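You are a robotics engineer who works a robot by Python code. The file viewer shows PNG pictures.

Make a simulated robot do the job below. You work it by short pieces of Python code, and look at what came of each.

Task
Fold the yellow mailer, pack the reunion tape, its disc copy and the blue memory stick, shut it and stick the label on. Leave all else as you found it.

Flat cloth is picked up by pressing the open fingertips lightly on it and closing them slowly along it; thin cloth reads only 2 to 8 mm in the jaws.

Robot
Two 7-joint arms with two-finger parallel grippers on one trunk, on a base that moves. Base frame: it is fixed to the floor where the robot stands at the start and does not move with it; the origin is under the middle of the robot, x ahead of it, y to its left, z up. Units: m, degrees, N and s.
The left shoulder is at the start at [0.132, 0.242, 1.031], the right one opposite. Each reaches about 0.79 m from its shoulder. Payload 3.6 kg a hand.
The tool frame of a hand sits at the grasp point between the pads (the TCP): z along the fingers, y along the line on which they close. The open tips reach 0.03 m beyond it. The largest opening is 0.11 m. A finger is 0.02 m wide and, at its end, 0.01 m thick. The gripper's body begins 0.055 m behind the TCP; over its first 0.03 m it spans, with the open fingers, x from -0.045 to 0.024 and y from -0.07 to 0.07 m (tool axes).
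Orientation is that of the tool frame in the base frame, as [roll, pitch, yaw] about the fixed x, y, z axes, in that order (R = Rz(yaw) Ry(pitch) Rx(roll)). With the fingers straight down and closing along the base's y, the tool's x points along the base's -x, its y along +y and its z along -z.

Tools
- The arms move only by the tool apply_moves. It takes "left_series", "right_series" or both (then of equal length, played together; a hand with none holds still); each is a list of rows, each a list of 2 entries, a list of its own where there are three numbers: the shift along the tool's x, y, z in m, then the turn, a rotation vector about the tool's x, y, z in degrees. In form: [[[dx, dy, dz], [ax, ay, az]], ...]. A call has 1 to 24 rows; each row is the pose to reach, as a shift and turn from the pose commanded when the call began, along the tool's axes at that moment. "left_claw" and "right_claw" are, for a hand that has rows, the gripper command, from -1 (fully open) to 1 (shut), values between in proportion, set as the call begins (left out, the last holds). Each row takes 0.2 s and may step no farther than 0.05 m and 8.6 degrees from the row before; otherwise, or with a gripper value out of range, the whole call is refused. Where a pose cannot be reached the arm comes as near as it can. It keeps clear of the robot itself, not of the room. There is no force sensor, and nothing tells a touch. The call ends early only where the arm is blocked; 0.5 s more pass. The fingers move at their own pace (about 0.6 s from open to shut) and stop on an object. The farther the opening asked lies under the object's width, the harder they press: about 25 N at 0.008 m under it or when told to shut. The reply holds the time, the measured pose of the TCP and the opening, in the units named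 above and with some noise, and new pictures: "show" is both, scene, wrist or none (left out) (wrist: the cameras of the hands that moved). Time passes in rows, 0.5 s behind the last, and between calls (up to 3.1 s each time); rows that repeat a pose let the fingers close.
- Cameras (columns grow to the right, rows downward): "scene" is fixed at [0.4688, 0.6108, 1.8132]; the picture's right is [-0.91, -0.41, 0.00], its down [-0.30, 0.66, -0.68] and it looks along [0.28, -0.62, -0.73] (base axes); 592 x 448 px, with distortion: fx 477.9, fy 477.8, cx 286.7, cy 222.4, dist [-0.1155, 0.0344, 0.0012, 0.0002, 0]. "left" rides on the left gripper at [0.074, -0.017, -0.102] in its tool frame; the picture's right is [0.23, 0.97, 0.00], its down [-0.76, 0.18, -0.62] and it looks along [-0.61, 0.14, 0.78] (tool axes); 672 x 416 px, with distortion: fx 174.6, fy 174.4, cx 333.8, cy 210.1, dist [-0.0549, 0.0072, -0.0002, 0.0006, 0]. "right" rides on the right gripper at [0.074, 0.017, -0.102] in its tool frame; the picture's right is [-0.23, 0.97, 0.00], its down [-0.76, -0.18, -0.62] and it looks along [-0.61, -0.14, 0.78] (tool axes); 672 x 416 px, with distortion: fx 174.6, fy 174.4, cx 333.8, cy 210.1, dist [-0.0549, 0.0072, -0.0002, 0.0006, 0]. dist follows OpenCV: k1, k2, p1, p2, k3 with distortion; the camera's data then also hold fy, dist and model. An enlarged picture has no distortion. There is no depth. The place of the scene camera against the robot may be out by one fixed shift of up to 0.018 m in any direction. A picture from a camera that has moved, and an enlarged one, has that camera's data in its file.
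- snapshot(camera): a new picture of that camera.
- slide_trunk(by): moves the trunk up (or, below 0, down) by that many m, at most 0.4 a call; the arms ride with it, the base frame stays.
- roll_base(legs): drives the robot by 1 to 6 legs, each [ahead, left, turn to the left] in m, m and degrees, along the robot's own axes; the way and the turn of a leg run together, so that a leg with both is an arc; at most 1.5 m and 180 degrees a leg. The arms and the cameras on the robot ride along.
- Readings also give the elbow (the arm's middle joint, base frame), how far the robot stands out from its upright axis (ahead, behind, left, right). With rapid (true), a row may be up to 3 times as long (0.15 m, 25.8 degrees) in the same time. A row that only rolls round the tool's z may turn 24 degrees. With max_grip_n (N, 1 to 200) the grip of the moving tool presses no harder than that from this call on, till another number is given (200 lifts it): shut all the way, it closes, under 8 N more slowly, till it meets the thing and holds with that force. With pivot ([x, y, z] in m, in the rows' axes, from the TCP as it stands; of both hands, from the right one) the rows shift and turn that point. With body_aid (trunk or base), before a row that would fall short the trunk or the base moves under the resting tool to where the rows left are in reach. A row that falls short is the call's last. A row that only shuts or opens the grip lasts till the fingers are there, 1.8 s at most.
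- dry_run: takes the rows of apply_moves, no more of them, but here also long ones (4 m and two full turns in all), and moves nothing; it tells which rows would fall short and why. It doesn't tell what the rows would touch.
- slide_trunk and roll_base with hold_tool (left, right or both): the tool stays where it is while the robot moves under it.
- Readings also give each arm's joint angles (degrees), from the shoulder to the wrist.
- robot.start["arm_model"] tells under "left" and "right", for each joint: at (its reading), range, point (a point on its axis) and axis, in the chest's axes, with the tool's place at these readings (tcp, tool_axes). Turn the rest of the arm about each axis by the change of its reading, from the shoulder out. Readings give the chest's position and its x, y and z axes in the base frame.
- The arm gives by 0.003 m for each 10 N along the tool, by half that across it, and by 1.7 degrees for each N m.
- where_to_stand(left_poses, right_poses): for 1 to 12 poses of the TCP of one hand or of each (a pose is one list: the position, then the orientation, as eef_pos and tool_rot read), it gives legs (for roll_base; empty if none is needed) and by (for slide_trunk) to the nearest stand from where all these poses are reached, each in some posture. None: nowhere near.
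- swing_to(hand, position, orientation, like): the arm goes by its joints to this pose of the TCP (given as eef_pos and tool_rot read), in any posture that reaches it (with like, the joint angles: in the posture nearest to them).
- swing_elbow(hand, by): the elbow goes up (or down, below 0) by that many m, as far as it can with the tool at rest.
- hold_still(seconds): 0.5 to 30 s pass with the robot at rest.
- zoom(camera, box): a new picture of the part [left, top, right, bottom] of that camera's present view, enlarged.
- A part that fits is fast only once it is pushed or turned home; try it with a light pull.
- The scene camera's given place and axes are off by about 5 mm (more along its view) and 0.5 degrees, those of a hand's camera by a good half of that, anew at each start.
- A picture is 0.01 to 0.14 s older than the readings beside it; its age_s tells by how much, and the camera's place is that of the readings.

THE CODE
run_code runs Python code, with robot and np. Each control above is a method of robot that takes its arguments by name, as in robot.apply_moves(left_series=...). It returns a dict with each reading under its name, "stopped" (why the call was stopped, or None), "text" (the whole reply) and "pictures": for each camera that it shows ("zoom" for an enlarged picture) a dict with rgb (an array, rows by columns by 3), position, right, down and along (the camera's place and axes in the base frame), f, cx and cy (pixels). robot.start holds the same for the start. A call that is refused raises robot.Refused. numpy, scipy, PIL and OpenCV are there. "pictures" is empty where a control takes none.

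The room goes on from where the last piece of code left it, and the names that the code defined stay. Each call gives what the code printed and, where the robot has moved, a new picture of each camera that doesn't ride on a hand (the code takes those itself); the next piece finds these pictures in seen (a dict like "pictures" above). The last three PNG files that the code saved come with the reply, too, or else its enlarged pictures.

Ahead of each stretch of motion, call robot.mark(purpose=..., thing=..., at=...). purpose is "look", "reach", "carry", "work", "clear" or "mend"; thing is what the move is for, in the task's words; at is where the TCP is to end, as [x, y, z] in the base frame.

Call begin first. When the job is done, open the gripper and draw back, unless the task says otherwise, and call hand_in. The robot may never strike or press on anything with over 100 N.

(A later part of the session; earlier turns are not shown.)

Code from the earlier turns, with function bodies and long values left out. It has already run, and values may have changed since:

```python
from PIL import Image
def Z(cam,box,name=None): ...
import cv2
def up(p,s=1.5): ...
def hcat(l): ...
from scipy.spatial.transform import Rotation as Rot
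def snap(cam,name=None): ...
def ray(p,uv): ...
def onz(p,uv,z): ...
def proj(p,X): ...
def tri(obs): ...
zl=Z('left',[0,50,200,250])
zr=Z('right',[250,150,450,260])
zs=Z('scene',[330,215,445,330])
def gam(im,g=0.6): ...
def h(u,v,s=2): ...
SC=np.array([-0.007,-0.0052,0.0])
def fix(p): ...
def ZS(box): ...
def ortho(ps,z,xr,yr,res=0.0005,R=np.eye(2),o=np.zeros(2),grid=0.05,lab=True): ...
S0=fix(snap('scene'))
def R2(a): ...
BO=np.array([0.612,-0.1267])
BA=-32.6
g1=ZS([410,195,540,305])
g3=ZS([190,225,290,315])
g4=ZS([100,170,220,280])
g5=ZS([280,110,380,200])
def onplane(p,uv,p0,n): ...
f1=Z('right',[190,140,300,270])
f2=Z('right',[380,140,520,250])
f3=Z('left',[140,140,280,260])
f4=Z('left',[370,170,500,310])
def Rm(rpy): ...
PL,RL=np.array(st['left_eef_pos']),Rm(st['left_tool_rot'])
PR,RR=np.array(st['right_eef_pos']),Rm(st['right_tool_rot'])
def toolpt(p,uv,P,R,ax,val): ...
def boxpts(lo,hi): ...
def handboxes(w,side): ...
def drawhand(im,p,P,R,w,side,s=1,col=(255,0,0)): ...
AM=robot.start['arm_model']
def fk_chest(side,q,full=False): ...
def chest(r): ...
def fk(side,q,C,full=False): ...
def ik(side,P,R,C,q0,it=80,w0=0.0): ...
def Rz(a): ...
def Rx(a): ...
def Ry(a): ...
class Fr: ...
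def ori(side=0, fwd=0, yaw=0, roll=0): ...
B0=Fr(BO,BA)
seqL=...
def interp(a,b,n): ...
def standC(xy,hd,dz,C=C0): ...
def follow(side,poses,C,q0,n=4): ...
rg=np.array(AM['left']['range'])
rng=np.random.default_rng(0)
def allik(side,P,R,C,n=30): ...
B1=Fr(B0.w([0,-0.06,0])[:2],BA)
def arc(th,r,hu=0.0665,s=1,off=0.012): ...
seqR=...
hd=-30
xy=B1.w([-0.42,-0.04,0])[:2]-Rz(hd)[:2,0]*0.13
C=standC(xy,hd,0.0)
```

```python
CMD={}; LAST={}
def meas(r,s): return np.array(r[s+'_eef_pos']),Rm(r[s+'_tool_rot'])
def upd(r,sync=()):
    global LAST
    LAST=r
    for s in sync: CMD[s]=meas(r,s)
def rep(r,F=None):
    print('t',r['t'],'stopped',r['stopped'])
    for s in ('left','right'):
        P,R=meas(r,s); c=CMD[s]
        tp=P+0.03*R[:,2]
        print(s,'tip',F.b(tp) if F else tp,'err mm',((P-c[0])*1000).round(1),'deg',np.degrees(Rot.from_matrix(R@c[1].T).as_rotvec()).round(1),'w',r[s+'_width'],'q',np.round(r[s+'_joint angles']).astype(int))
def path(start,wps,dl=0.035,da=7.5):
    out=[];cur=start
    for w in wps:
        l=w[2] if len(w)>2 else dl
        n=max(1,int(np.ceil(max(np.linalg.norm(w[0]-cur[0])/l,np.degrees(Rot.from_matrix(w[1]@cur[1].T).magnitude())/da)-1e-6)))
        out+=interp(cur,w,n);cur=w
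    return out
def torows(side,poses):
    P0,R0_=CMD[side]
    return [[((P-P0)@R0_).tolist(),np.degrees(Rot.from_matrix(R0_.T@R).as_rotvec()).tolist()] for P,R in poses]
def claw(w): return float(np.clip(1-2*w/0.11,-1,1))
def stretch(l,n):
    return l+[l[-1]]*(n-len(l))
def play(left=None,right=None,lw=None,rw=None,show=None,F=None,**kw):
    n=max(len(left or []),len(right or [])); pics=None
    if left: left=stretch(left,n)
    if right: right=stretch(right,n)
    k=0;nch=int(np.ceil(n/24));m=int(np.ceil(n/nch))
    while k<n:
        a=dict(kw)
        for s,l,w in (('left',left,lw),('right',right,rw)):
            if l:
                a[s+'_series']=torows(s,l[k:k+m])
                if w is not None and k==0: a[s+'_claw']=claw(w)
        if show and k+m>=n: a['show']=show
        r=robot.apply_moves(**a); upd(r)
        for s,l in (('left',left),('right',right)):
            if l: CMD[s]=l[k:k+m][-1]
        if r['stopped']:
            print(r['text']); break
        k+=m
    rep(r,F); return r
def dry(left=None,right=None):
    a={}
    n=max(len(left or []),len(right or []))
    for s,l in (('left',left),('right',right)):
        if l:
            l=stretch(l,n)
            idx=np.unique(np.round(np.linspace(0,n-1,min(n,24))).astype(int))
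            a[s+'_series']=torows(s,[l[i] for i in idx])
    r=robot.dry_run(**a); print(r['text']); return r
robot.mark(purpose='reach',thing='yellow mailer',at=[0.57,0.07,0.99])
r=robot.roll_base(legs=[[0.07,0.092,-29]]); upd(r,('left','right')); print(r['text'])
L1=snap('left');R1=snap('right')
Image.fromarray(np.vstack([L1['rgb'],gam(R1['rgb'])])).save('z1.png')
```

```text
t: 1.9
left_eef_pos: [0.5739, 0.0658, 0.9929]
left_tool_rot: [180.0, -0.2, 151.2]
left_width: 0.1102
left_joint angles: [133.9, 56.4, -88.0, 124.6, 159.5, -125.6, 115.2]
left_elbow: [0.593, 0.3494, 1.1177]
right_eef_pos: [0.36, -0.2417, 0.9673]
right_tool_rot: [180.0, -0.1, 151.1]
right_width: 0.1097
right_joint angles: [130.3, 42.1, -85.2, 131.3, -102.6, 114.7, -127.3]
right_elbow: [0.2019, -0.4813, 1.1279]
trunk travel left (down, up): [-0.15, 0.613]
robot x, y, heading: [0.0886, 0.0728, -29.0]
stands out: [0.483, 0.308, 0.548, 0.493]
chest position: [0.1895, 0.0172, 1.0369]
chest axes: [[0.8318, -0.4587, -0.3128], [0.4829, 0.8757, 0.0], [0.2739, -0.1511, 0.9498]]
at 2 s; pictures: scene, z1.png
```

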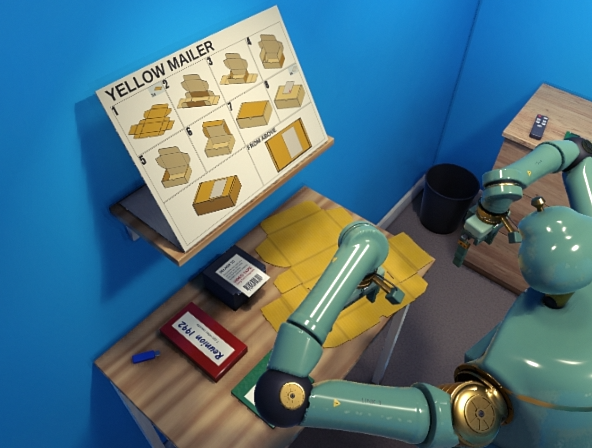

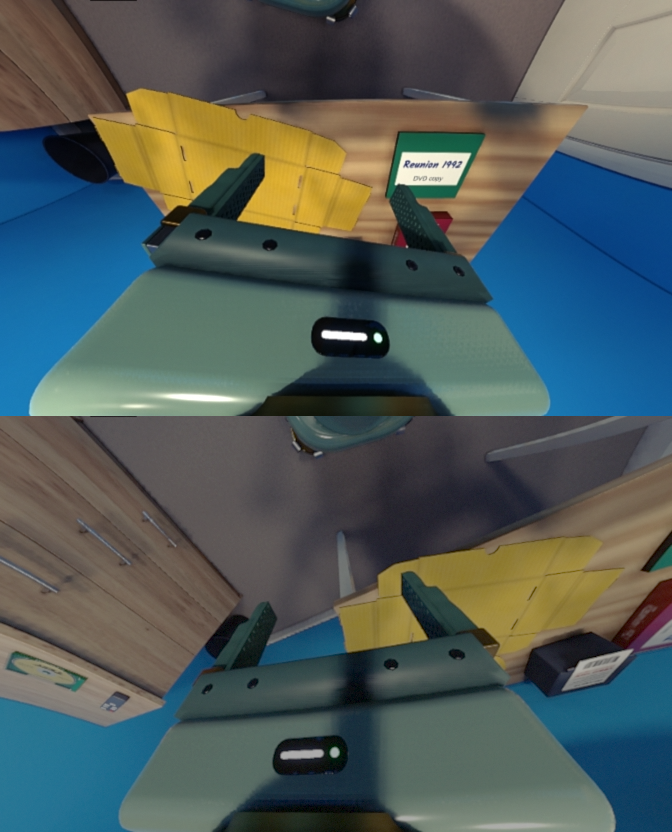

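```python
def mailer(a=None):
    # returns dict name-> outline (box frame, z above the table), angles in deg
    A=dict(front=0,back=0,lid=0,tuck=0,dR=0,dL=0,efR=0,efL=0,ebR=0,ebL=0,oR=0,oL=0,s1R=0,s1L=0,s2R=0,s2L=0); A.update(a or {})
    zc=0.0018
    def H(T,p,ax,ang):
        R=Rot.from_rotvec(np.array(ax,float)*np.radians(ang)).as_matrix(); p=np.array([p[0],p[1],zc])
        return (T[0]@R,T[0]@(p-R@p)+T[1])
    I=(np.eye(3),np.zeros(3)); out={}
    def add(n,T,pl): out[n]=np.array([[x,y,zc] for x,y in pl])@T[0].T+T[1]
    add('floor',I,[(-.0675,-.108),(-.0675,.108),(.0665,.108),(.0665,-.108)])
    Tf=H(I,(-.0675,0),(0,1,0),A['front']); add('front',Tf,[(-.0675,-.106),(-.1295,-.106),(-.1295,-.0105),(-.119,0),(-.1295,.0105),(-.1295,.106),(-.0675,.106)])
    Tb=H(I,(.0665,0),(0,-1,0),A['back']); add('back',Tb,[(.0665,-.106),(.129,-.106),(.129,.106),(.0665,.106)])
    Tl=H(Tb,(.129,0),(0,-1,0),A['lid']); add('lid',Tl,[(.129,-.098),(.2595,-.098),(.2595,.098),(.129,.098)])
    Tt=H(Tl,(.2595,0),(0,-1,0),A['tuck']); add('tuck',Tt,[(.2595,-.093),(.295,-.093),(.31,-.086),(.316,-.072),(.316,.072),(.31,.086),(.295,.093),(.2595,.093)])
    for s,k in (('R',-1),('L',1)):
        add('d'+s,H(Tl,(0,k*.098),(k,0,0),A['d'+s]),[(u,k*v) for u,v in [(.132,.098),(.133,.107),(.14,.118),(.157,.134),(.187,.151),(.234,.151),(.253,.098)]])
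        add('ef'+s,H(Tf,(0,k*.106),(k,0,0),A['ef'+s]),[(u,k*v) for u,v in [(-.0705,.106),(-.0705,.164),(-.074,.168),(-.112,.168),(-.125,.143),(-.128,.106)]])
        add('eb'+s,H(Tb,(0,k*.106),(k,0,0),A['eb'+s]),[(u,k*v) for u,v in [(.0695,.106),(.0695,.164),(.073,.168),(.111,.168),(.124,.143),(.127,.106)]])
        To=H(I,(0,k*.108),(k,0,0),A['o'+s]); add('o'+s,To,[(-.0685,k*.108),(-.0685,k*.171),(.0675,k*.171),(.0675,k*.108)])
        T1=H(To,(0,k*.171),(k,0,0),A['s1'+s]); T2=H(T1,(0,k*.177),(k,0,0),A['s2'+s])
        add('i'+s,T2,[(u,k*v) for u,v in [(-.0645,.177),(-.0615,.237),(-.048,.237),(-.047,.2405),(-.025,.2405),(-.023,.237),(.022,.237),(.024,.2405),(.046,.2405),(.047,.237),(.0605,.237),(.0635,.177)]])
        for j,(u0,u1) in enumerate(((-.0495,-.022),(.021,.0485))): add('sl%s%d'%(s,j),I,[(u0,k*.1),(u1,k*.1),(u1,k*.1045),(u0,k*.1045)])
    return out
def polyl(im,p,W,s,col,closed=True):
    W=np.array(W); 
    if closed: W=np.vstack([W,W[:1]])
    for a,b in zip(W[:-1],W[1:]):
        X=a+(b-a)*np.linspace(0,1,6)[:,None]
        D=(X-p['position']); zz=D@p['along']
        if (zz<0.01).any() or (np.linalg.norm(D,axis=1)/zz>3).any(): continue
        uv=(proj(p,X)+.5)*s-.5
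        cv2.polylines(im,[np.round(uv*16).astype(np.int32)],False,col,1,cv2.LINE_AA,4)
def over(p,F,a=None,s=2,g=1,only=None,col=(255,0,0)):
    im=gam(up(p,s),g).copy()
    for n,pl in mailer(a).items():
        if only is None or n in only: polyl(im,p,F.w(pl),s,col)
    return im
def save(im,n): Image.fromarray(im).save('z%d.png'%n)
zl1=Z('left',[85,80,385,250]); zr1=Z('right',[330,100,630,270])
save(over(zl1,B0),1); save(over(zr1,B0,g=.6),2)
```

```text
at 2 s; pictures: z1.png, z2.png
```

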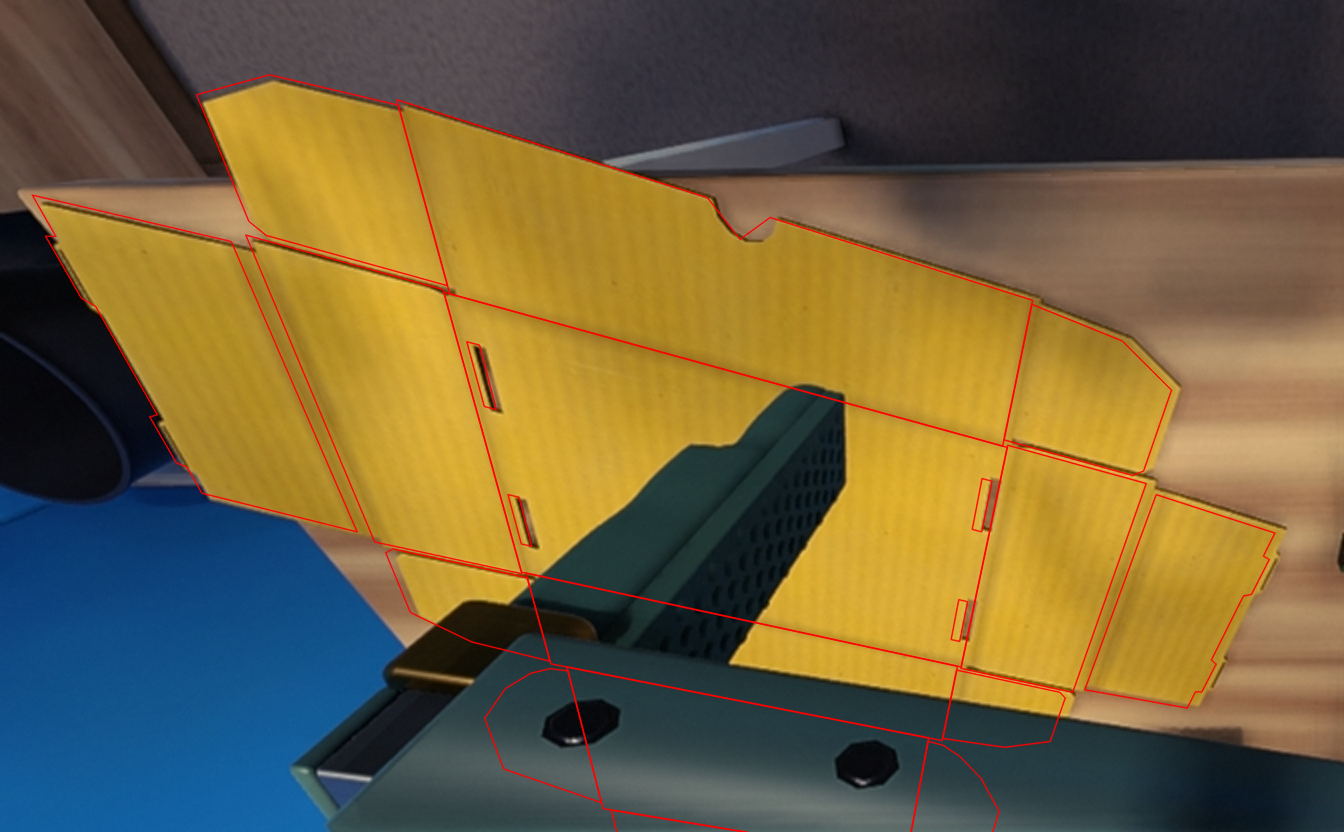

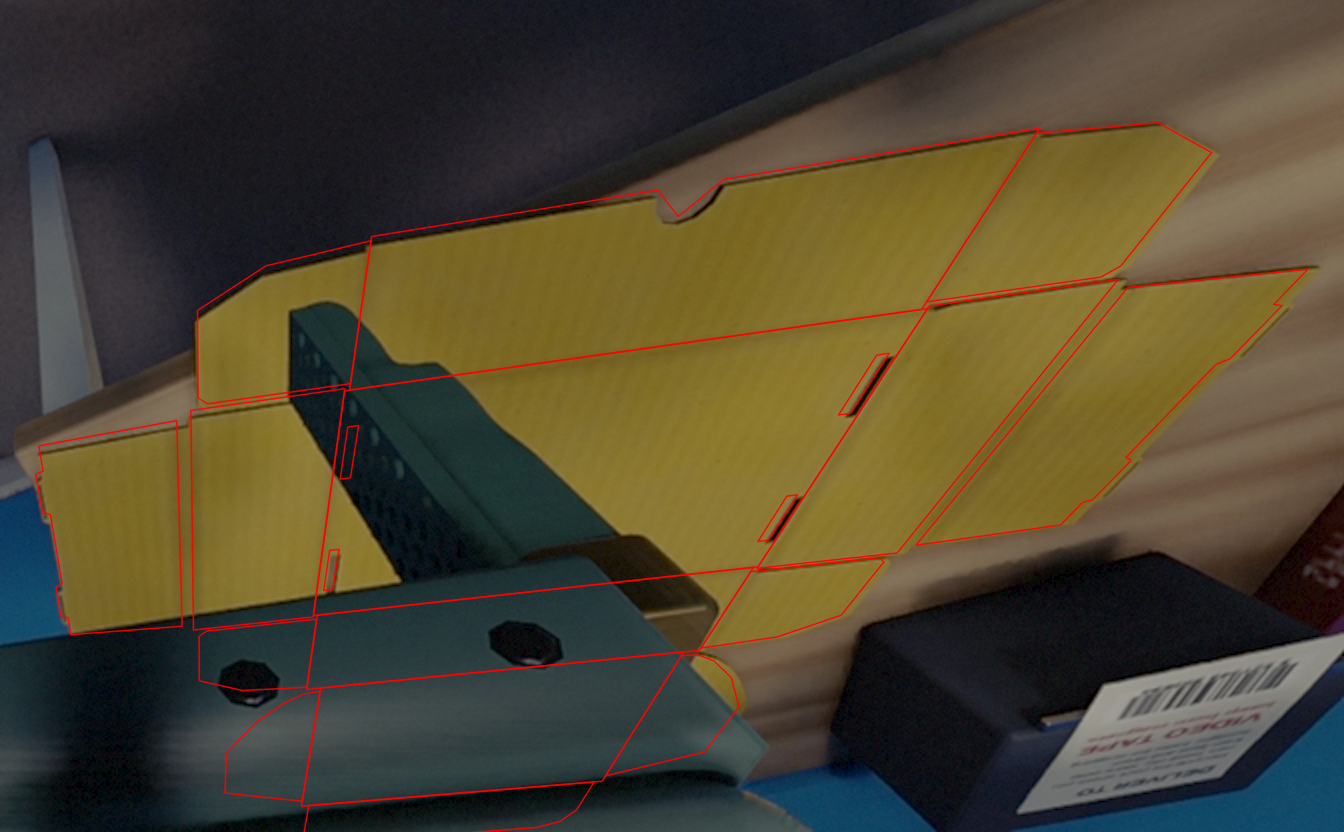

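```python
from scipy.optimize import least_squares
FE=dict(eRt=(-.112,-.1675),eRc=(-.125,-.143),fR=(-.1295,-.106),nR=(-.1295,-.0105),nL=(-.1295,.0105),sRn=(-.0357,-.1023),sRf=(.0348,-.1023),sLn=(-.0357,.1023),sLf=(.0348,.1023),eLt=(-.112,.1675),eLc=(-.125,.143),fL=(-.1295,.106),iLn=(-.0615,.237),iLf=(.0605,.237),iRn=(-.0615,-.237),iRf=(.0605,-.237),wRn=(-.0685,-.171),lidR=(.2595,-.098),lidL=(.2595,.098))
OBS=[('left',zl,dict(eRt=(99,67),eRc=(210,98),fR=(371,186),nR=(692,385),nL=(752,424),sRn=(380,388),sRf=(378,499),wRn=(107,174))),
('right',zr,dict(eRt=(338,213),eRc=(448,196),fR=(593,225),nR=(926,327),nL=(995,350),sRn=(501,492),wRn=(293,343),iRn=(41,297))),
('left',zl1,dict(eRt=(202,101),eRc=(274,81),fR=(401,107),nR=(714,198),nL=(778,218),fL=(1040,297),eLc=(1132,337),eLt=(1181,387),iLn=(1285,527),iLf=(1199,707),iRn=(42,203),iRf=(210,500),sRn=(486,379),sRf=(526,522),sLn=(990,505),sLf=(967,621))),
('right',zr1,dict(eRt=(196,320),eRc=(265,274),fR=(370,244),nR=(657,197),nL=(722,185),fL=(1040,132),eLc=(1163,123),eLt=(1218,153),iLn=(1318,266),iLf=(1070,525),iRn=(39,455),sLn=(870,386),sLf=(785,520)))]
def corr(p,d):
    q=dict(p); M=np.c_[p['right'],p['down'],p['along']]
    q['position']=p['position']+M@d[:3]; M2=M@Rot.from_rotvec(d[3:6]).as_matrix()
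    q['right'],q['down'],q['along']=M2.T; return q
def unfix(p): q=dict(p); q['position']=p['position']-SC; return q
FO=[('left',f3,PL,RL,(533,62),(.01,-.0551,.03)),('left',f3,PL,RL,(535,131),(-.01,-.0551,.03)),('left',f4,PL,RL,(221,45),(.01,.0551,.03)),('left',f4,PL,RL,(194,94),(-.01,.0551,.03)),
('right',f1,PR,RR,(416,149),(.01,-.0549,.03)),('right',f1,PR,RR,(444,201),(-.01,-.0549,.03)),('right',f2,PR,RR,(141,74),(.01,.0549,.03)),('right',f2,PR,RR,(141,160),(-.01,.0549,.03))]
SOBS={k:proj(S0,B0.w([*v,0.002])) for k,v in FE.items()}
def resid(x,verb=False):
    D={'left':x[0:6],'right':x[6:12],'scene':x[12:18]}; F=Fr(BO+x[18:20],BA+np.degrees(x[20]),0.807+x[21]); sc=1+x[22]; out=[]
    for j,(c,p,ob) in enumerate(OBS):
        q=corr(corr(p,D[c]),x[23+6*j:29+6*j])
        for k,uv in ob.items():
            X=F.w([FE[k][0]*sc,FE[k][1]*sc,0]); e=(proj(q,X)-h(*uv))/p['f']*((X-p['position'])@p['along'])
            out+=list(e/0.0007)
            if verb: print(c,k,(e*1000).round(1),end='; ')
    q=corr(unfix(S0),D['scene'])
    for k,uv in SOBS.items(): out+=list((proj(q,F.w([FE[k][0]*sc,FE[k][1]*sc,0]))-uv)/0.3)
    q=corr(unfix(g1),D['scene'])
    out+=list((proj(q,PR+RR@np.array([0,0.0649,0.03]))-h(365,846))/g1['f']*1.15/0.0012)
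    for c,p,P,R,uv,X in FO:
        e=(proj(corr(p,D[c]),P+R@np.array(X))-uv)/p['f']*0.14; out+=list(e/0.0007)
        if verb: print('\nfinger',c,(e*1000).round(1),end='')
    for c,sp,sr in (('left',.003,.005),('right',.003,.005),('scene',.01,.009)): out+=list(D[c][:3]/sp)+list(D[c][3:]/sr)
    for j in range(4): out+=list(x[23+6*j:26+6*j]/0.0005)+list(x[26+6*j:29+6*j]/0.0015)
    return np.array(out)
sol=least_squares(resid,np.zeros(47),x_scale=0.003); x=sol.x; resid(x,True); print()
cov=np.linalg.inv(sol.jac.T@sol.jac)
print(x[:18].reshape(3,6)); print(x[18:23],np.sqrt(np.diag(cov))[18:23],sol.cost)
```

```text
left eRt [ 0.3 -0.8]; left eRc [0.5 0.1]; left fR [-0.5 -0.4]; left nR [0.3 0.5]; left nL [-0.6 -0.7]; left sRn [0.3 0.4]; left sRf [0.3 0.8]; left wRn [-0.4 -0. ]; right eRt [ 0.3 -0.5]; right eRc [-0.2 -0.2]; right fR [ 0.1 -0.4]; right nR [0.3 0.2]; right nL [-0.  -0.3]; right sRn [-0.6  0.5]; right wRn [0.1 0.6]; right iRn [-0.   0.3]; left eRt [ 0.5 -0.1]; left eRc [ 0.1 -0.6]; left fR [ 0.1 -1.5]; left nR [-0.3 -0.1]; left nL [-0.7 -0.4]; left fL [0.2 0.2]; left eLc [-0.5  0.2]; left eLt [-0.7 -0.3]; left iLn [-0.   1.3]; left iLf [-1.2 -0.4]; left iRn [-1.   0.1]; left iRf [0.6 0. ]; left sRn [1.2 0.6]; left sRf [1.  1.4]; left sLn [0.1 0.1]; left sLf [0.4 0. ]; right eRt [ 0.9 -0.2]; right eRc [-0.1  0.5]; right fR [-0.   0.4]; right nR [-0.1 -0.4]; right nL [ 0.4 -0.1]; right fL [ 0.8 -0.7]; right eLc [-0.1  0. ]; right eLt [-0.6 -0.2]; right iLn [0.4 0.4]; right iLf [ 0.5 -0.2]; right iRn [ 0.8 -0.2]; right sLn [-1.1  0.5]; right sLf [-1.1  0.3]; 
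finger left [ 0.3 -0.6]
finger left [0.  1.1]
finger left [ 0.1 -0.9]
finger left [-0.2  0.1]
finger right [-0.2 -0.4]
finger right [0.4 0.8]
finger right [-0.3  0.2]
finger right [-0.4 -0.8]
[[-0.0005  0.0001  0.0059 -0.0019  0.0022 -0.0008]
 [-0.0008 -0.0008  0.0044 -0.0007 -0.0022 -0.0021]
 [ 0.0034 -0.0003 -0.0115 -0.0004 -0.0052 -0.01  ]]
[ 0.0084 -0.001   0.0119 -0.0083  0.0181] [0.0008 0.0006 0.0021 0.001  0.0025] 41.49000487351041
at 2 s; pictures: none, as the robot has not moved
```

```python
FO_all=FO; FO=[]
s2=least_squares(resid,np.zeros(47),x_scale=0.003); cov=np.linalg.inv(s2.jac.T@s2.jac)
print(s2.x[:18].reshape(3,6)); print(s2.x[18:23],np.sqrt(np.diag(cov))[18:23],s2.cost)
FO=FO_all
a=Z('left',[235,140,285,190]); b=Z('left',[380,175,430,225])
save(hcat([a['rgb'],b['rgb']]),1)
```

```text
[[ 0.0001  0.0032  0.004  -0.002   0.0014  0.0009]
 [ 0.0012  0.0014  0.0017 -0.0008 -0.0033 -0.0006]
 [ 0.0023 -0.0009 -0.012   0.0008 -0.0044 -0.0081]]
[ 0.0087 -0.0001  0.0099 -0.0044  0.0158] [0.0018 0.0016 0.0031 0.0021 0.0056] 33.20204575973238
at 2 s; pictures: z1.png
```

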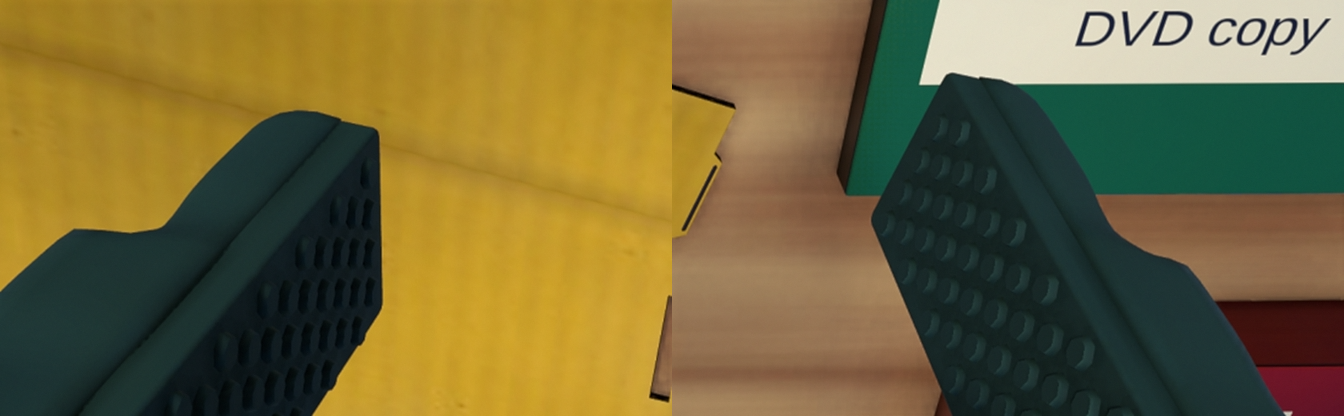

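```python
FO=[(c,p,P,R,uv,(X[0],X[1]+np.sign(X[1])*0.001,X[2])) for c,p,P,R,uv,X in FO_all]
sol=least_squares(resid,np.zeros(47),x_scale=0.003); x=sol.x; print(x[:18].reshape(3,6)); print(x[18:23],sol.cost)
CAL={'left':x[0:6].copy(),'right':x[6:12].copy(),'scene':x[12:18].copy()}
ZT=0.805+x[21]; SCL=1+x[22]
B0=Fr(BO+x[18:20],BA+np.degrees(x[20]),ZT); print(B0.o,B0.a)
def CZ(cam,box): return corr(Z(cam,box),CAL[cam])
def CS(cam): return corr(snap(cam),CAL[cam])
_mailer=mailer
def mailer(a=None): return {k:v*SCL for k,v in _mailer(a).items()}
def rc(p): return corr(unfix(p),CAL['scene'])
tfr=onz(corr(zs,CAL['scene']),h(963,345),ZT); tbr=onz(rc(g5),h(1143-888,570,1.5),ZT); tb2=onz(rc(g3),h(5,625),ZT)
zl1c=corr(zl1,CAL['left']); L1c=corr(L1,CAL['left'])
print(tfr,tbr,tb2,onz(zl1c,h(18,190),ZT),onz(L1c,(587,105),ZT),onz(rc(S0),(95,361),ZT))
TA=np.degrees(np.arctan2(*(tbr-tfr)[[1,0]])); print(TA)
TF=Fr(tfr[:2],TA,ZT)
for q in (tbr,tb2,onz(L1c,(587,105),ZT),onz(rc(S0),(95,361),ZT),onz(rc(g3),h(543,860),ZT),onz(rc(g3),h(855,572),ZT),onz(rc(g3),h(245,640),ZT)): print(TF.b(q))
print('shelf',TF.b(onz(rc(g4),h(565,553,1.5),1.16)),TF.b(onz(rc(g5),h(1360-888,215,1.5),1.16)),TF.b(onz(rc(g4),h(135,232,1.5),1.16)))
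zr1c=corr(zr1,CAL['right'])
for a_,b_ in (((685,716),(1019,812)),((895,518),(1101,685))):
    pass
print('label',[tri([(rc(g3),h(*a_)),(zr1c,h(*b_))]) for a_,b_ in (((895,518),(1101,685)),((561,287),(1019,812)))])
```

```text
[[-0.0006  0.0004  0.0039 -0.0021  0.0026 -0.0009]
 [-0.0007 -0.0005  0.0023 -0.0012 -0.0021 -0.0022]
 [ 0.0035  0.0003 -0.0114  0.0005 -0.0046 -0.0103]]
[ 0.0074 -0.0005  0.012  -0.0062  0.0167] 40.4122224833898
[ 0.6194 -0.1272  0.7988] -31.91039803570893
[ 0.4343 -0.3044  0.7988] [ 0.8815 -0.4242  0.7988] [1.0167 0.0743 0.7988] [ 0.4332 -0.3036  0.7988] [0.6329 0.4597 0.7988] [1.0846 0.3426 0.7988]
-15.003782175924762
[0.463 0.    0.   ]
[0.4645 0.5166 0.    ]
[-0.006   0.7895  0.    ]
[0.4606 0.7933 0.    ]
[0.3067 0.4772 0.    ]
[0.306  0.3601 0.    ]
[0.4131 0.4793 0.    ]
shelf [0.2734 0.6144 0.3612] [0.2748 0.1468 0.3612] [0.481  0.6161 0.3612]
label [(array([ 0.7952, -0.0071,  0.8726]), array([0.0005, 0.0005])), (array([ 0.9054, -0.0353,  0.8739]), array([0.0007, 0.0007]))]
at 2 s; pictures: none, as the robot has not moved
```

```python
OBST={'table':(TF,[0,0,-0.03],[0.463,0.793,0]),'disp':(TF,[0.275,0.358,0],[0.415,0.481,0.076]),'shelf':(TF,[0.273,0.147,0.335],[0.48,0.616,0.7]),'wall':(TF,[0.475,-1,-1],[1,2,1]),
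'tape':(TF,[0.215,0.54,0],[0.415,0.66,0.027]),'disc':(TF,[0.045,0.505,0],[0.175,0.655,0.012])}
def hpts(w,side):
    out=[]
    for lo,hi in handboxes(w,side):
        lo=np.array(lo);hi=np.array(hi)
        g=[np.linspace(lo[i],hi[i],max(2,int(abs(hi[i]-lo[i])/0.012)+1)) for i in range(3)]
        out.append(np.array(np.meshgrid(*g)).reshape(3,-1).T)
    t=np.linspace(0,2*np.pi,16,endpoint=False)
    for z,rr in ((-.122,.042),(-.14,.042),(-.16,.055),(-.19,.065),(-.23,.055)): out.append(np.c_[rr*np.cos(t),rr*np.sin(t),np.full(16,z)])
    return np.vstack(out)
def sdbox(X,lo,hi):
    d=np.maximum(np.array(lo)-X,X-np.array(hi)); return np.linalg.norm(np.maximum(d,0),axis=1)+np.minimum(d.max(1),0)
from scipy.spatial import cKDTree
def clear(left=None,right=None,lw=None,rw=None):
    n=max(len(left or []),len(right or []))
    Ls=stretch(left or [CMD['left']],n); Rs=stretch(right or [CMD['right']],n)
    hl=hpts(LAST['left_width'] if lw is None else lw,'left'); hr=hpts(LAST['right_width'] if rw is None else rw,'right'); best={}
    for i,(a,b) in enumerate(zip(Ls,Rs)):
        A=hl@a[1].T+a[0];B=hr@b[1].T+b[0]
        d={'hands':cKDTree(A).query(B)[0].min()}
        for nm,X,on in (('L',A,left),('R',B,right)):
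            if on:
                for k,(F,lo,hi) in OBST.items(): d[nm+k]=sdbox(F.b(X),lo,hi).min()
        for k,v in d.items():
            if k not in best or v<best[k][0]: best[k]=(round(float(v),4),i)
    print('n',n,{k:v for k,v in best.items() if v[0]<0.05})
def spline(start,wps,dl=0.035,da=7.5):
    from scipy.interpolate import PchipInterpolator
    from scipy.spatial.transform import RotationSpline
    W=[start]+list(wps); s=[0]
    for a,b in zip(W[:-1],W[1:]):
        l=b[2] if len(b)>2 else dl
        s.append(s[-1]+max(np.linalg.norm(b[0]-a[0])/l,np.degrees(Rot.from_matrix(b[1]@a[1].T).magnitude())/da,0.3))
    fp=PchipInterpolator(s,np.array([w[0] for w in W]))
    qs=[Rot.from_matrix(w[1]).as_quat() for w in W]
    for i in range(1,len(qs)):
        if qs[i]@qs[i-1]<0: qs[i]=-qs[i]
    fq=PchipInterpolator(s,np.array(qs)); n=int(np.ceil(s[-1]))
    while True:
        T=np.linspace(0,s[-1],n+1); o=[(fp(t),Rot.from_quat(fq(t)).as_matrix()) for t in T]
        if all(np.linalg.norm(a[0]-b[0])<0.048 and np.degrees(Rot.from_matrix(b[1]@a[1].T).magnitude())<8.4 for a,b in zip(o[:-1],o[1:])): return o[1:]
        n+=1
B1=Fr(B0.w([0,-0.06,0])[:2],B0.a,ZT)
print([B1.b(TF.w(q)) for q in ([0,0,0],[0.463,0,0],[0,0.3,0])])
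HL=ori(0,35)
pl=spline(CMD['left'],[B0.tip((-0.025,0.075,0.07),ori(0,28)),B0.tip((-0.008,0.06,0.0115),HL)+(0.02,)])
pr=spline(CMD['right'],[B1.tip((0.02,-0.22,0.12),ori(40,0,-10,45)),B1.tip((0.175,-0.19,0.05),ori(80,0,-10,88))])
clear(pl,pr,0.04,0); _=dry(pl,pr)
```

```text
[array([-0.0635, -0.1882,  0.    ]), array([ 0.3795, -0.0536,  0.    ]), array([-0.1507,  0.0988,  0.    ])]
n 18 {'Ltable': (0.0058, 17)}
every row is in reach
at 2 s; pictures: scene
```

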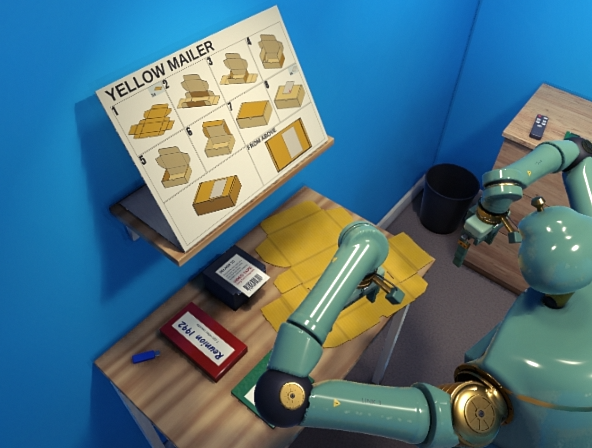

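```python
def retime(start,l,n):
    W=[start]+l; out=[]
    for t in np.linspace(0,len(l),n+1)[1:]:
        i=min(int(t),len(l)-1); f=t-i; a,b=W[i],W[i+1]
        out.append((a[0]+(b[0]-a[0])*f,Rot.from_rotvec(Rot.from_matrix(b[1]@a[1].T).as_rotvec()*f).as_matrix()@a[1]))
    return out
def both(pl,pr):
    n=max(len(pl),len(pr)); return retime(CMD['left'],pl,n),retime(CMD['right'],pr,n)
def mark(p,t,path_): robot.mark(purpose=p,thing=t,at=[round(float(v),4) for v in path_[-1][0]])
pl,pr=both(pl,pr)
mark('reach','yellow mailer',pl)
r=play(pl,pr,0.04,0,F=B0)
L2=CS('left');R2_=CS('right')
save(over(L2,B0),1); save(over(R2_,B0,g=.7),2)
```

```text
t 6.6 stopped None
left tip [-0.0085  0.0602  0.0109] err mm [-0.3  0.5 -0.6] deg [ 0.   0.  -0.3] w 0.04 q [  99   43  -88  129   80 -105  116]
right tip [ 0.1742 -0.2476  0.0517] err mm [0.7 2.3 1.7] deg [0.  0.  0.3] w 0.0002 q [  84   35  -63   46  -55   82 -118]
at 7 s; pictures: scene, z1.png, z2.png
```

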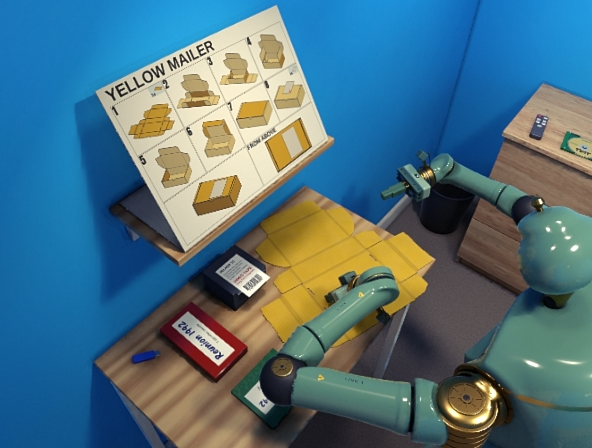

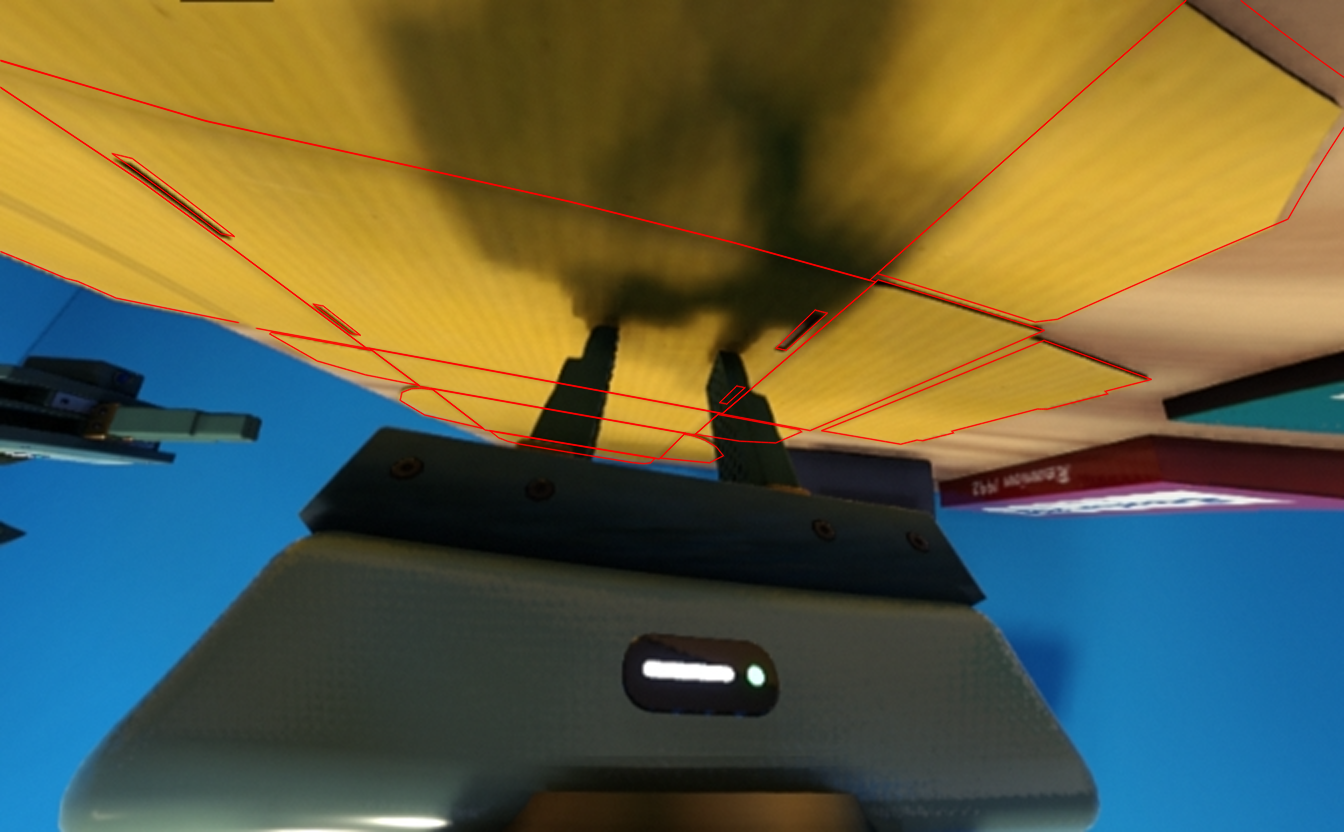

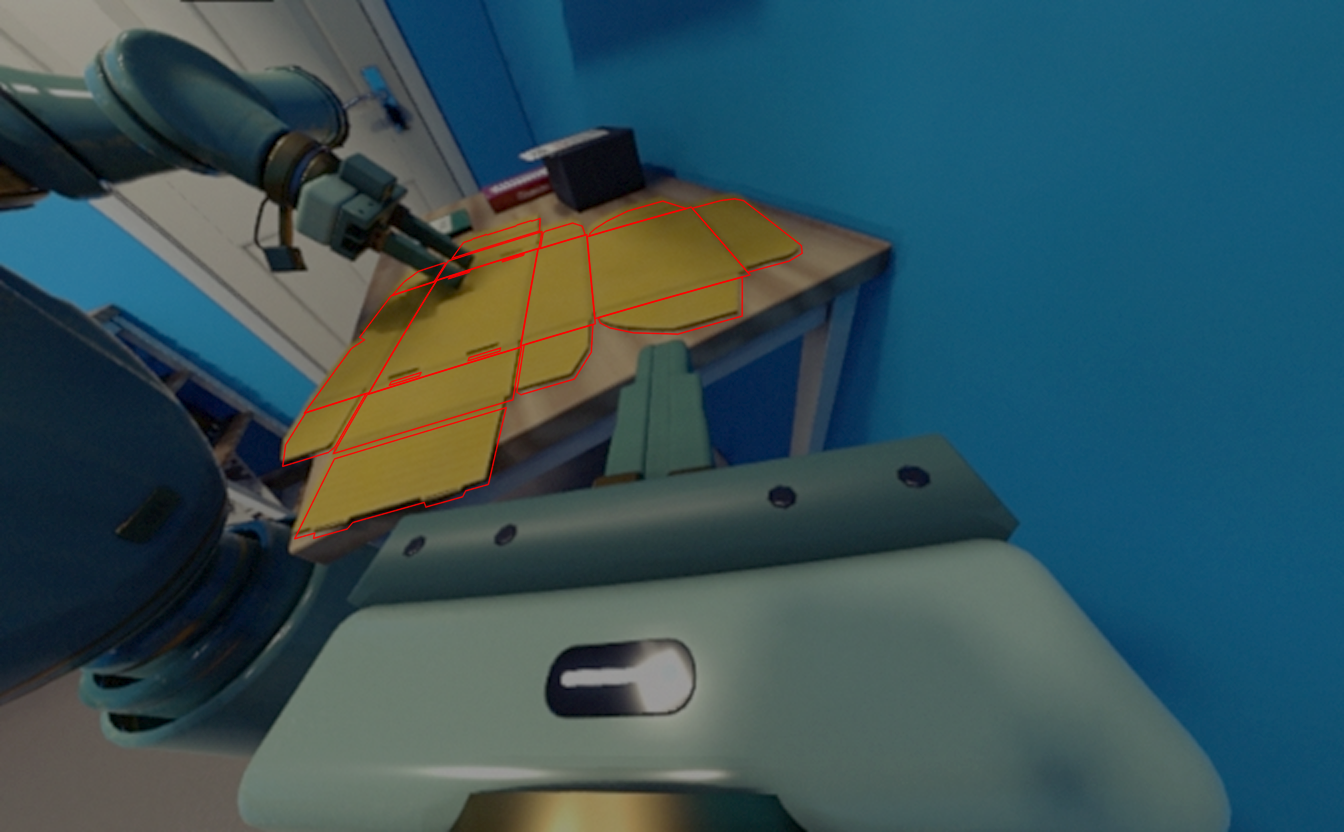

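```python
pl=path(CMD['left'],[B0.tip((-0.008,0.06,0.005),HL)],0.003)
mark('reach','yellow mailer',pl)
r=play(pl,F=B0)
for i in range(3):
    r=robot.snapshot(camera='left'); 
    if 'left_eef_pos' in r: rep(r,B0)
    else: print(r.keys()); break
save(up(CZ('left',[260,130,410,225]),2),1)
```

```text
t 7.5 stopped None
left tip [-0.0066  0.0599  0.0094] err mm [ 1.  -0.7  4.3] deg [-0.3 -0.4 -0.2] w 0.0398 q [  98   43  -88  129   79 -104  116]
right tip [ 0.1742 -0.2497  0.0504] err mm [-0.4  0.6  0.4] deg [-0.1  0.1  0.1] w 0.0002 q [  84   34  -63   45  -55   82 -118]
dict_keys(['stopped', 'text', 'taken', 'pictures'])
at 8 s; pictures: scene, z1.png
```

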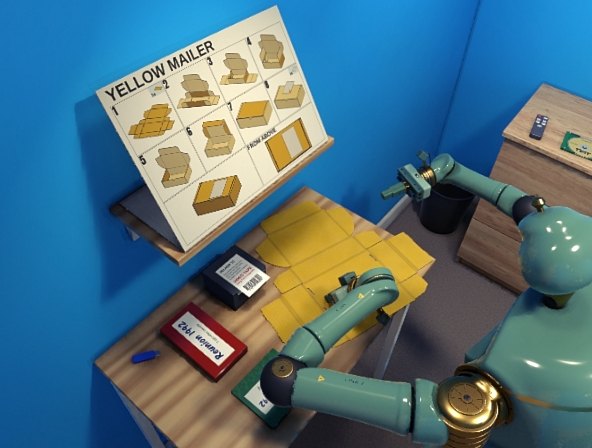

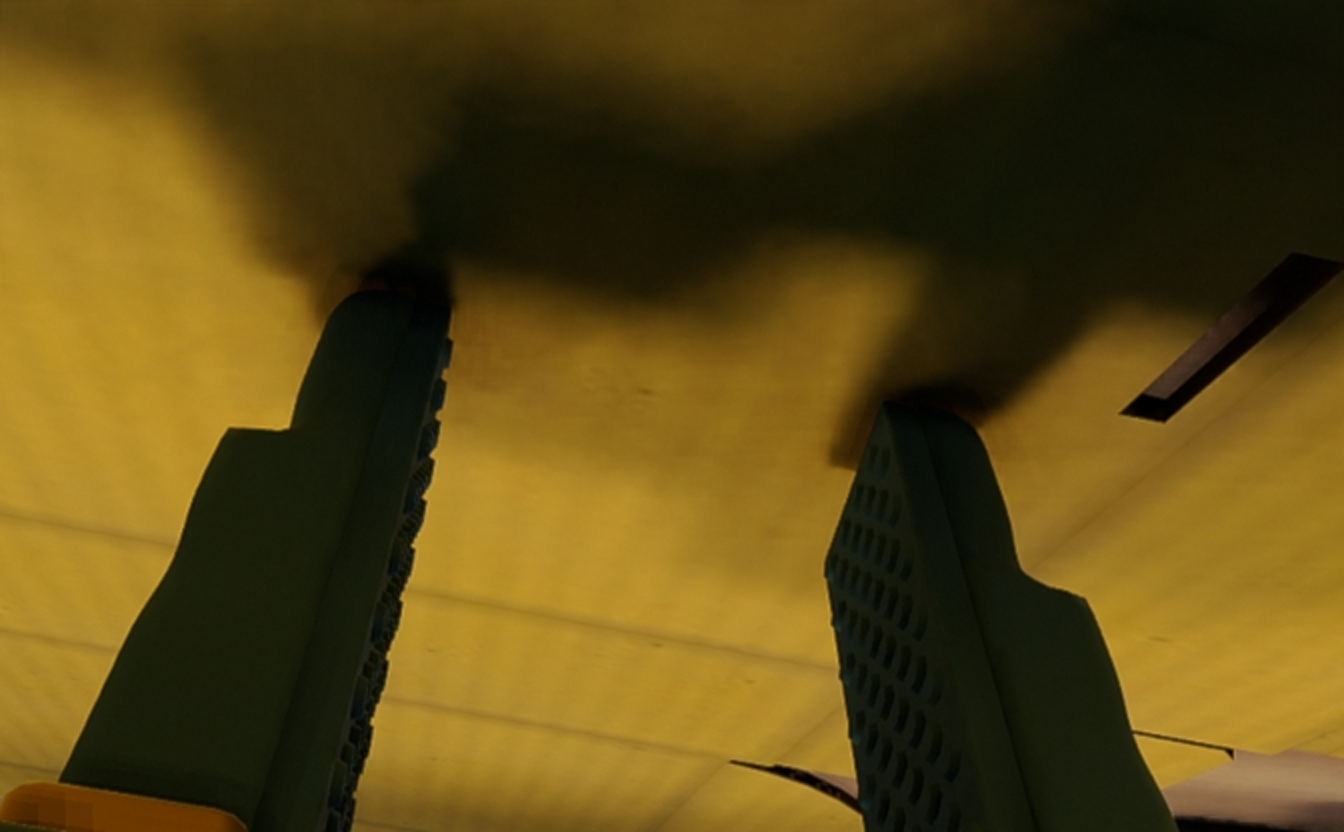

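```python
pl=path(CMD['left'],[B0.tip((-0.008,0.057,0.0068),HL),B0.tip((-0.008,0.0,0.0068),HL)],0.012)
mark('carry','yellow mailer',pl)
r=play(pl,F=B1)
L2=CS('left');R2_=CS('right')
save(over(L2,B1),1); save(over(R2_,B1,g=.7),2); save(over(CZ('scene',[255,185,475,365]),B1),3)
```

```text
t 9.1 stopped None
left tip [-0.0087  0.0612  0.0108] err mm [-0.1  1.5  4. ] deg [-0.1 -0.2 -0.2] w 0.0393 q [ 100   31  -90  125   82 -110  125]
right tip [ 0.1742 -0.1892  0.0508] err mm [-0.2  1.   0.8] deg [-0.   0.   0.2] w 0.0002 q [  84   35  -63   46  -55   82 -118]
at 9 s; pictures: scene, z1.png, z2.png, z3.png
```

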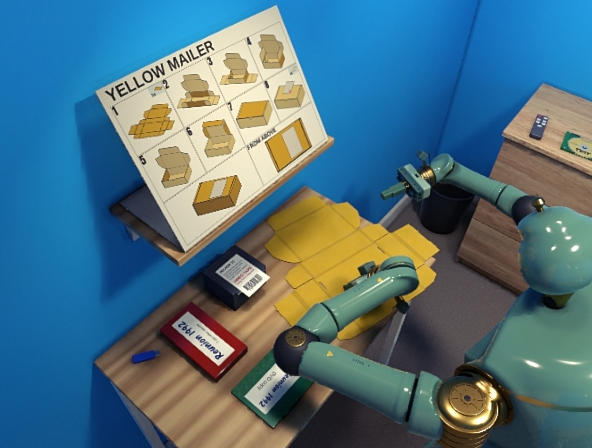

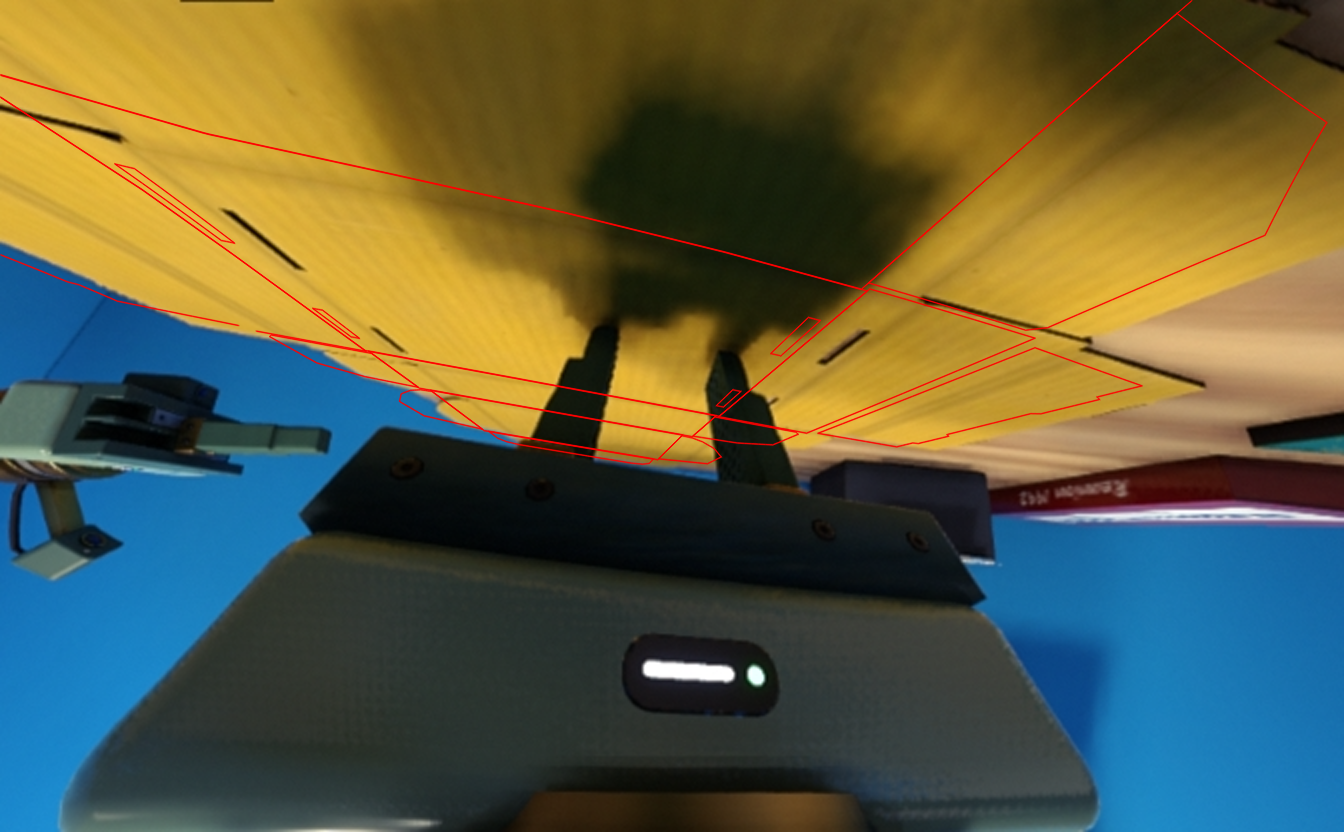

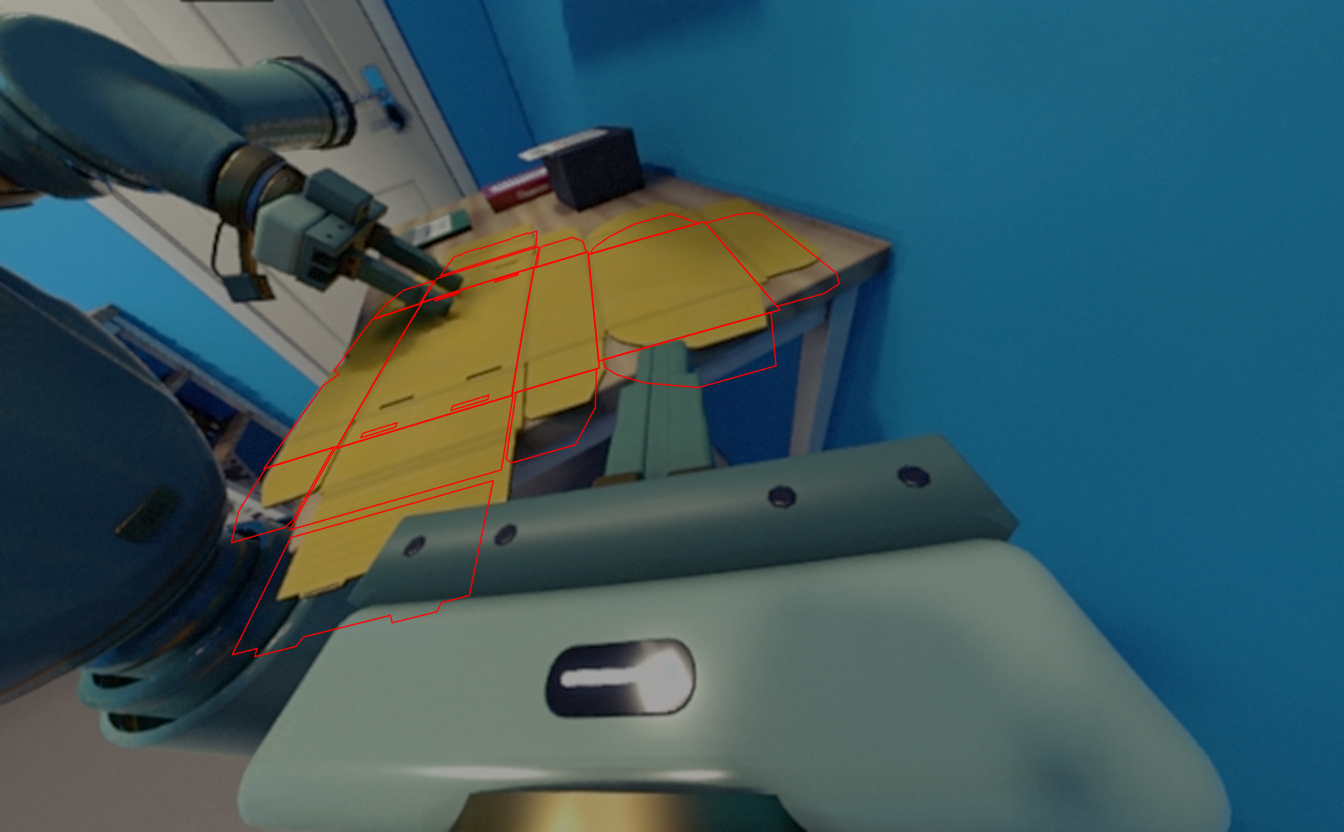

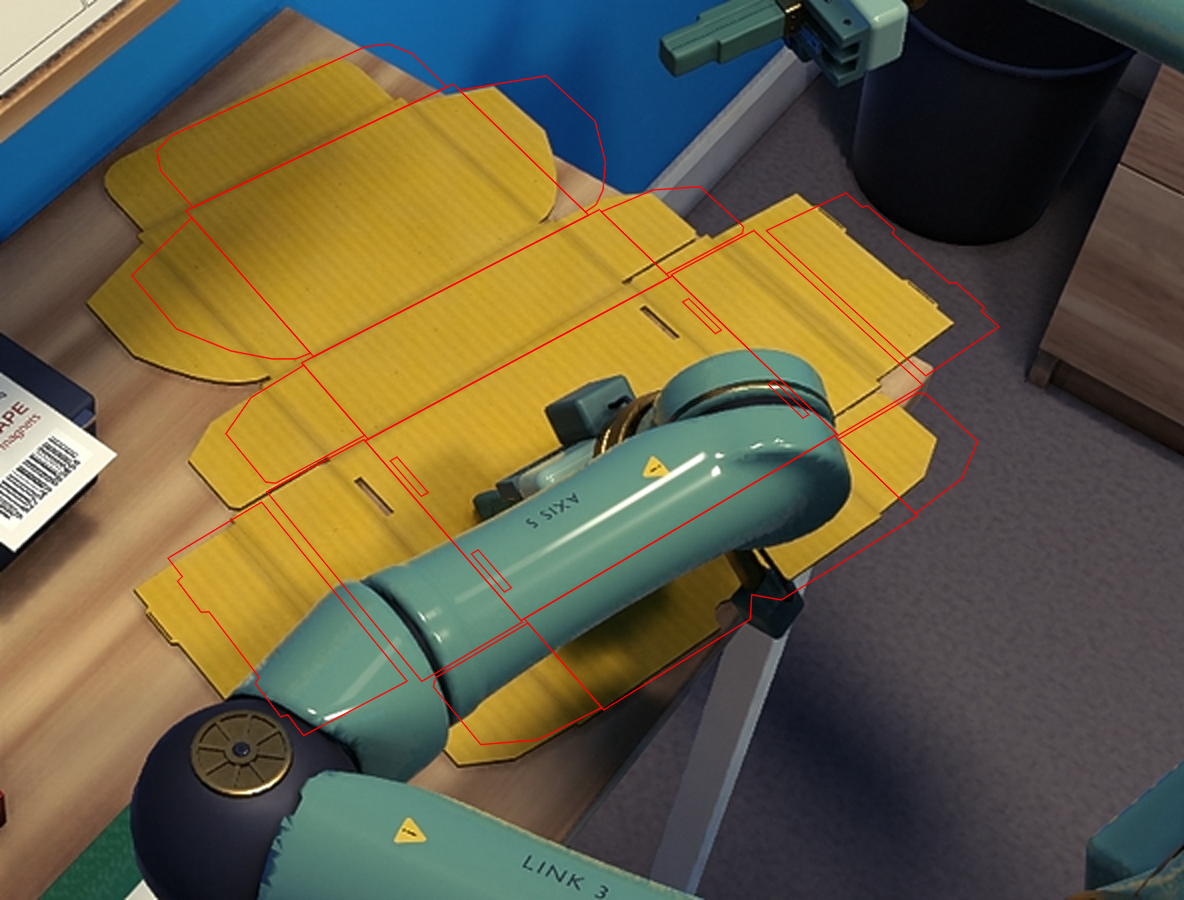

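```python
def fitpose(obs,F,ang=None,free=(),z=False):
    # obs: list of (picture,(u,v) in picture px,(panel,index) or feature name)
    ang=dict(ang or {})
    def mk(x):
        a=dict(ang); a.update({k:x[4+i] for i,k in enumerate(free)})
        return Fr(F.o[:2]+x[:2],F.a+x[2],F.o[2]+(x[3] if z else 0)),a
    def res(x):
        G,a=mk(x); M=mailer(a); o=[]
        for p,uv,k in obs:
            X=G.w(np.array([*FE[k],0.0018])*SCL if isinstance(k,str) else M[k[0]][k[1]])
            o+=list((proj(p,X)-uv)/p['f']*((X-p['position'])@p['along'])*1000)
        return np.array(o+[x[3]*100,x[0]*10,x[1]*10,x[2]*0.02]+[(x[4+i]-ang.get(k,0))*0.005 for i,k in enumerate(free)])
    s=least_squares(res,np.r_[0,0,0,0,[ang.get(k,0) for k in free]],x_scale=np.r_[.001,.001,.3,.001,np.ones(len(free))])
    G,a=mk(s.x); print('shift',F.b(G.o),'yaw',round(G.a,2),{k:round(a[k],1) for k in free},'res',s.fun[:2*len(obs)].round(1)); return G,a
p=CZ('scene',[255,185,475,365])
B2,_=fitpose([(p,h(660,322),'sRf'),(p,h(374,496),'sLf'),(p,h(953,322),'iRn'),(p,h(796,194),'iRf'),(p,h(133,593),'iLf'),(p,h(403,99),'lidR'),(p,h(937,438),'eRt'),(p,h(458,765),'eLt')],B1)
print([B2.b(TF.w(q)) for q in ([0,0,0],[0.463,0,0],[0,0.3,0])], B2.b(CMD['left'][0]+0.03*CMD['left'][1][:,2]))
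save(up(CZ('left',[260,130,410,225]),2),1); save(gam(up(CZ('right',[190,125,270,175]),2)),2)
```

```text
shift [0.004  0.0222 0.    ] yaw -29.21 {} res [-0.5  0.5 -0.2  0.5  0.7  0.6  0.2 -0.3  0.9 -1.7 -2.  -1.4  0.4  0.9  0.5  0.6]
[array([-0.0773, -0.207 ,  0.    ]), array([ 0.3715, -0.0934,  0.    ]), array([-0.1509,  0.0838,  0.    ])] [-0.0102  0.0383  0.0068]
at 9 s; pictures: z1.png, z2.png
```

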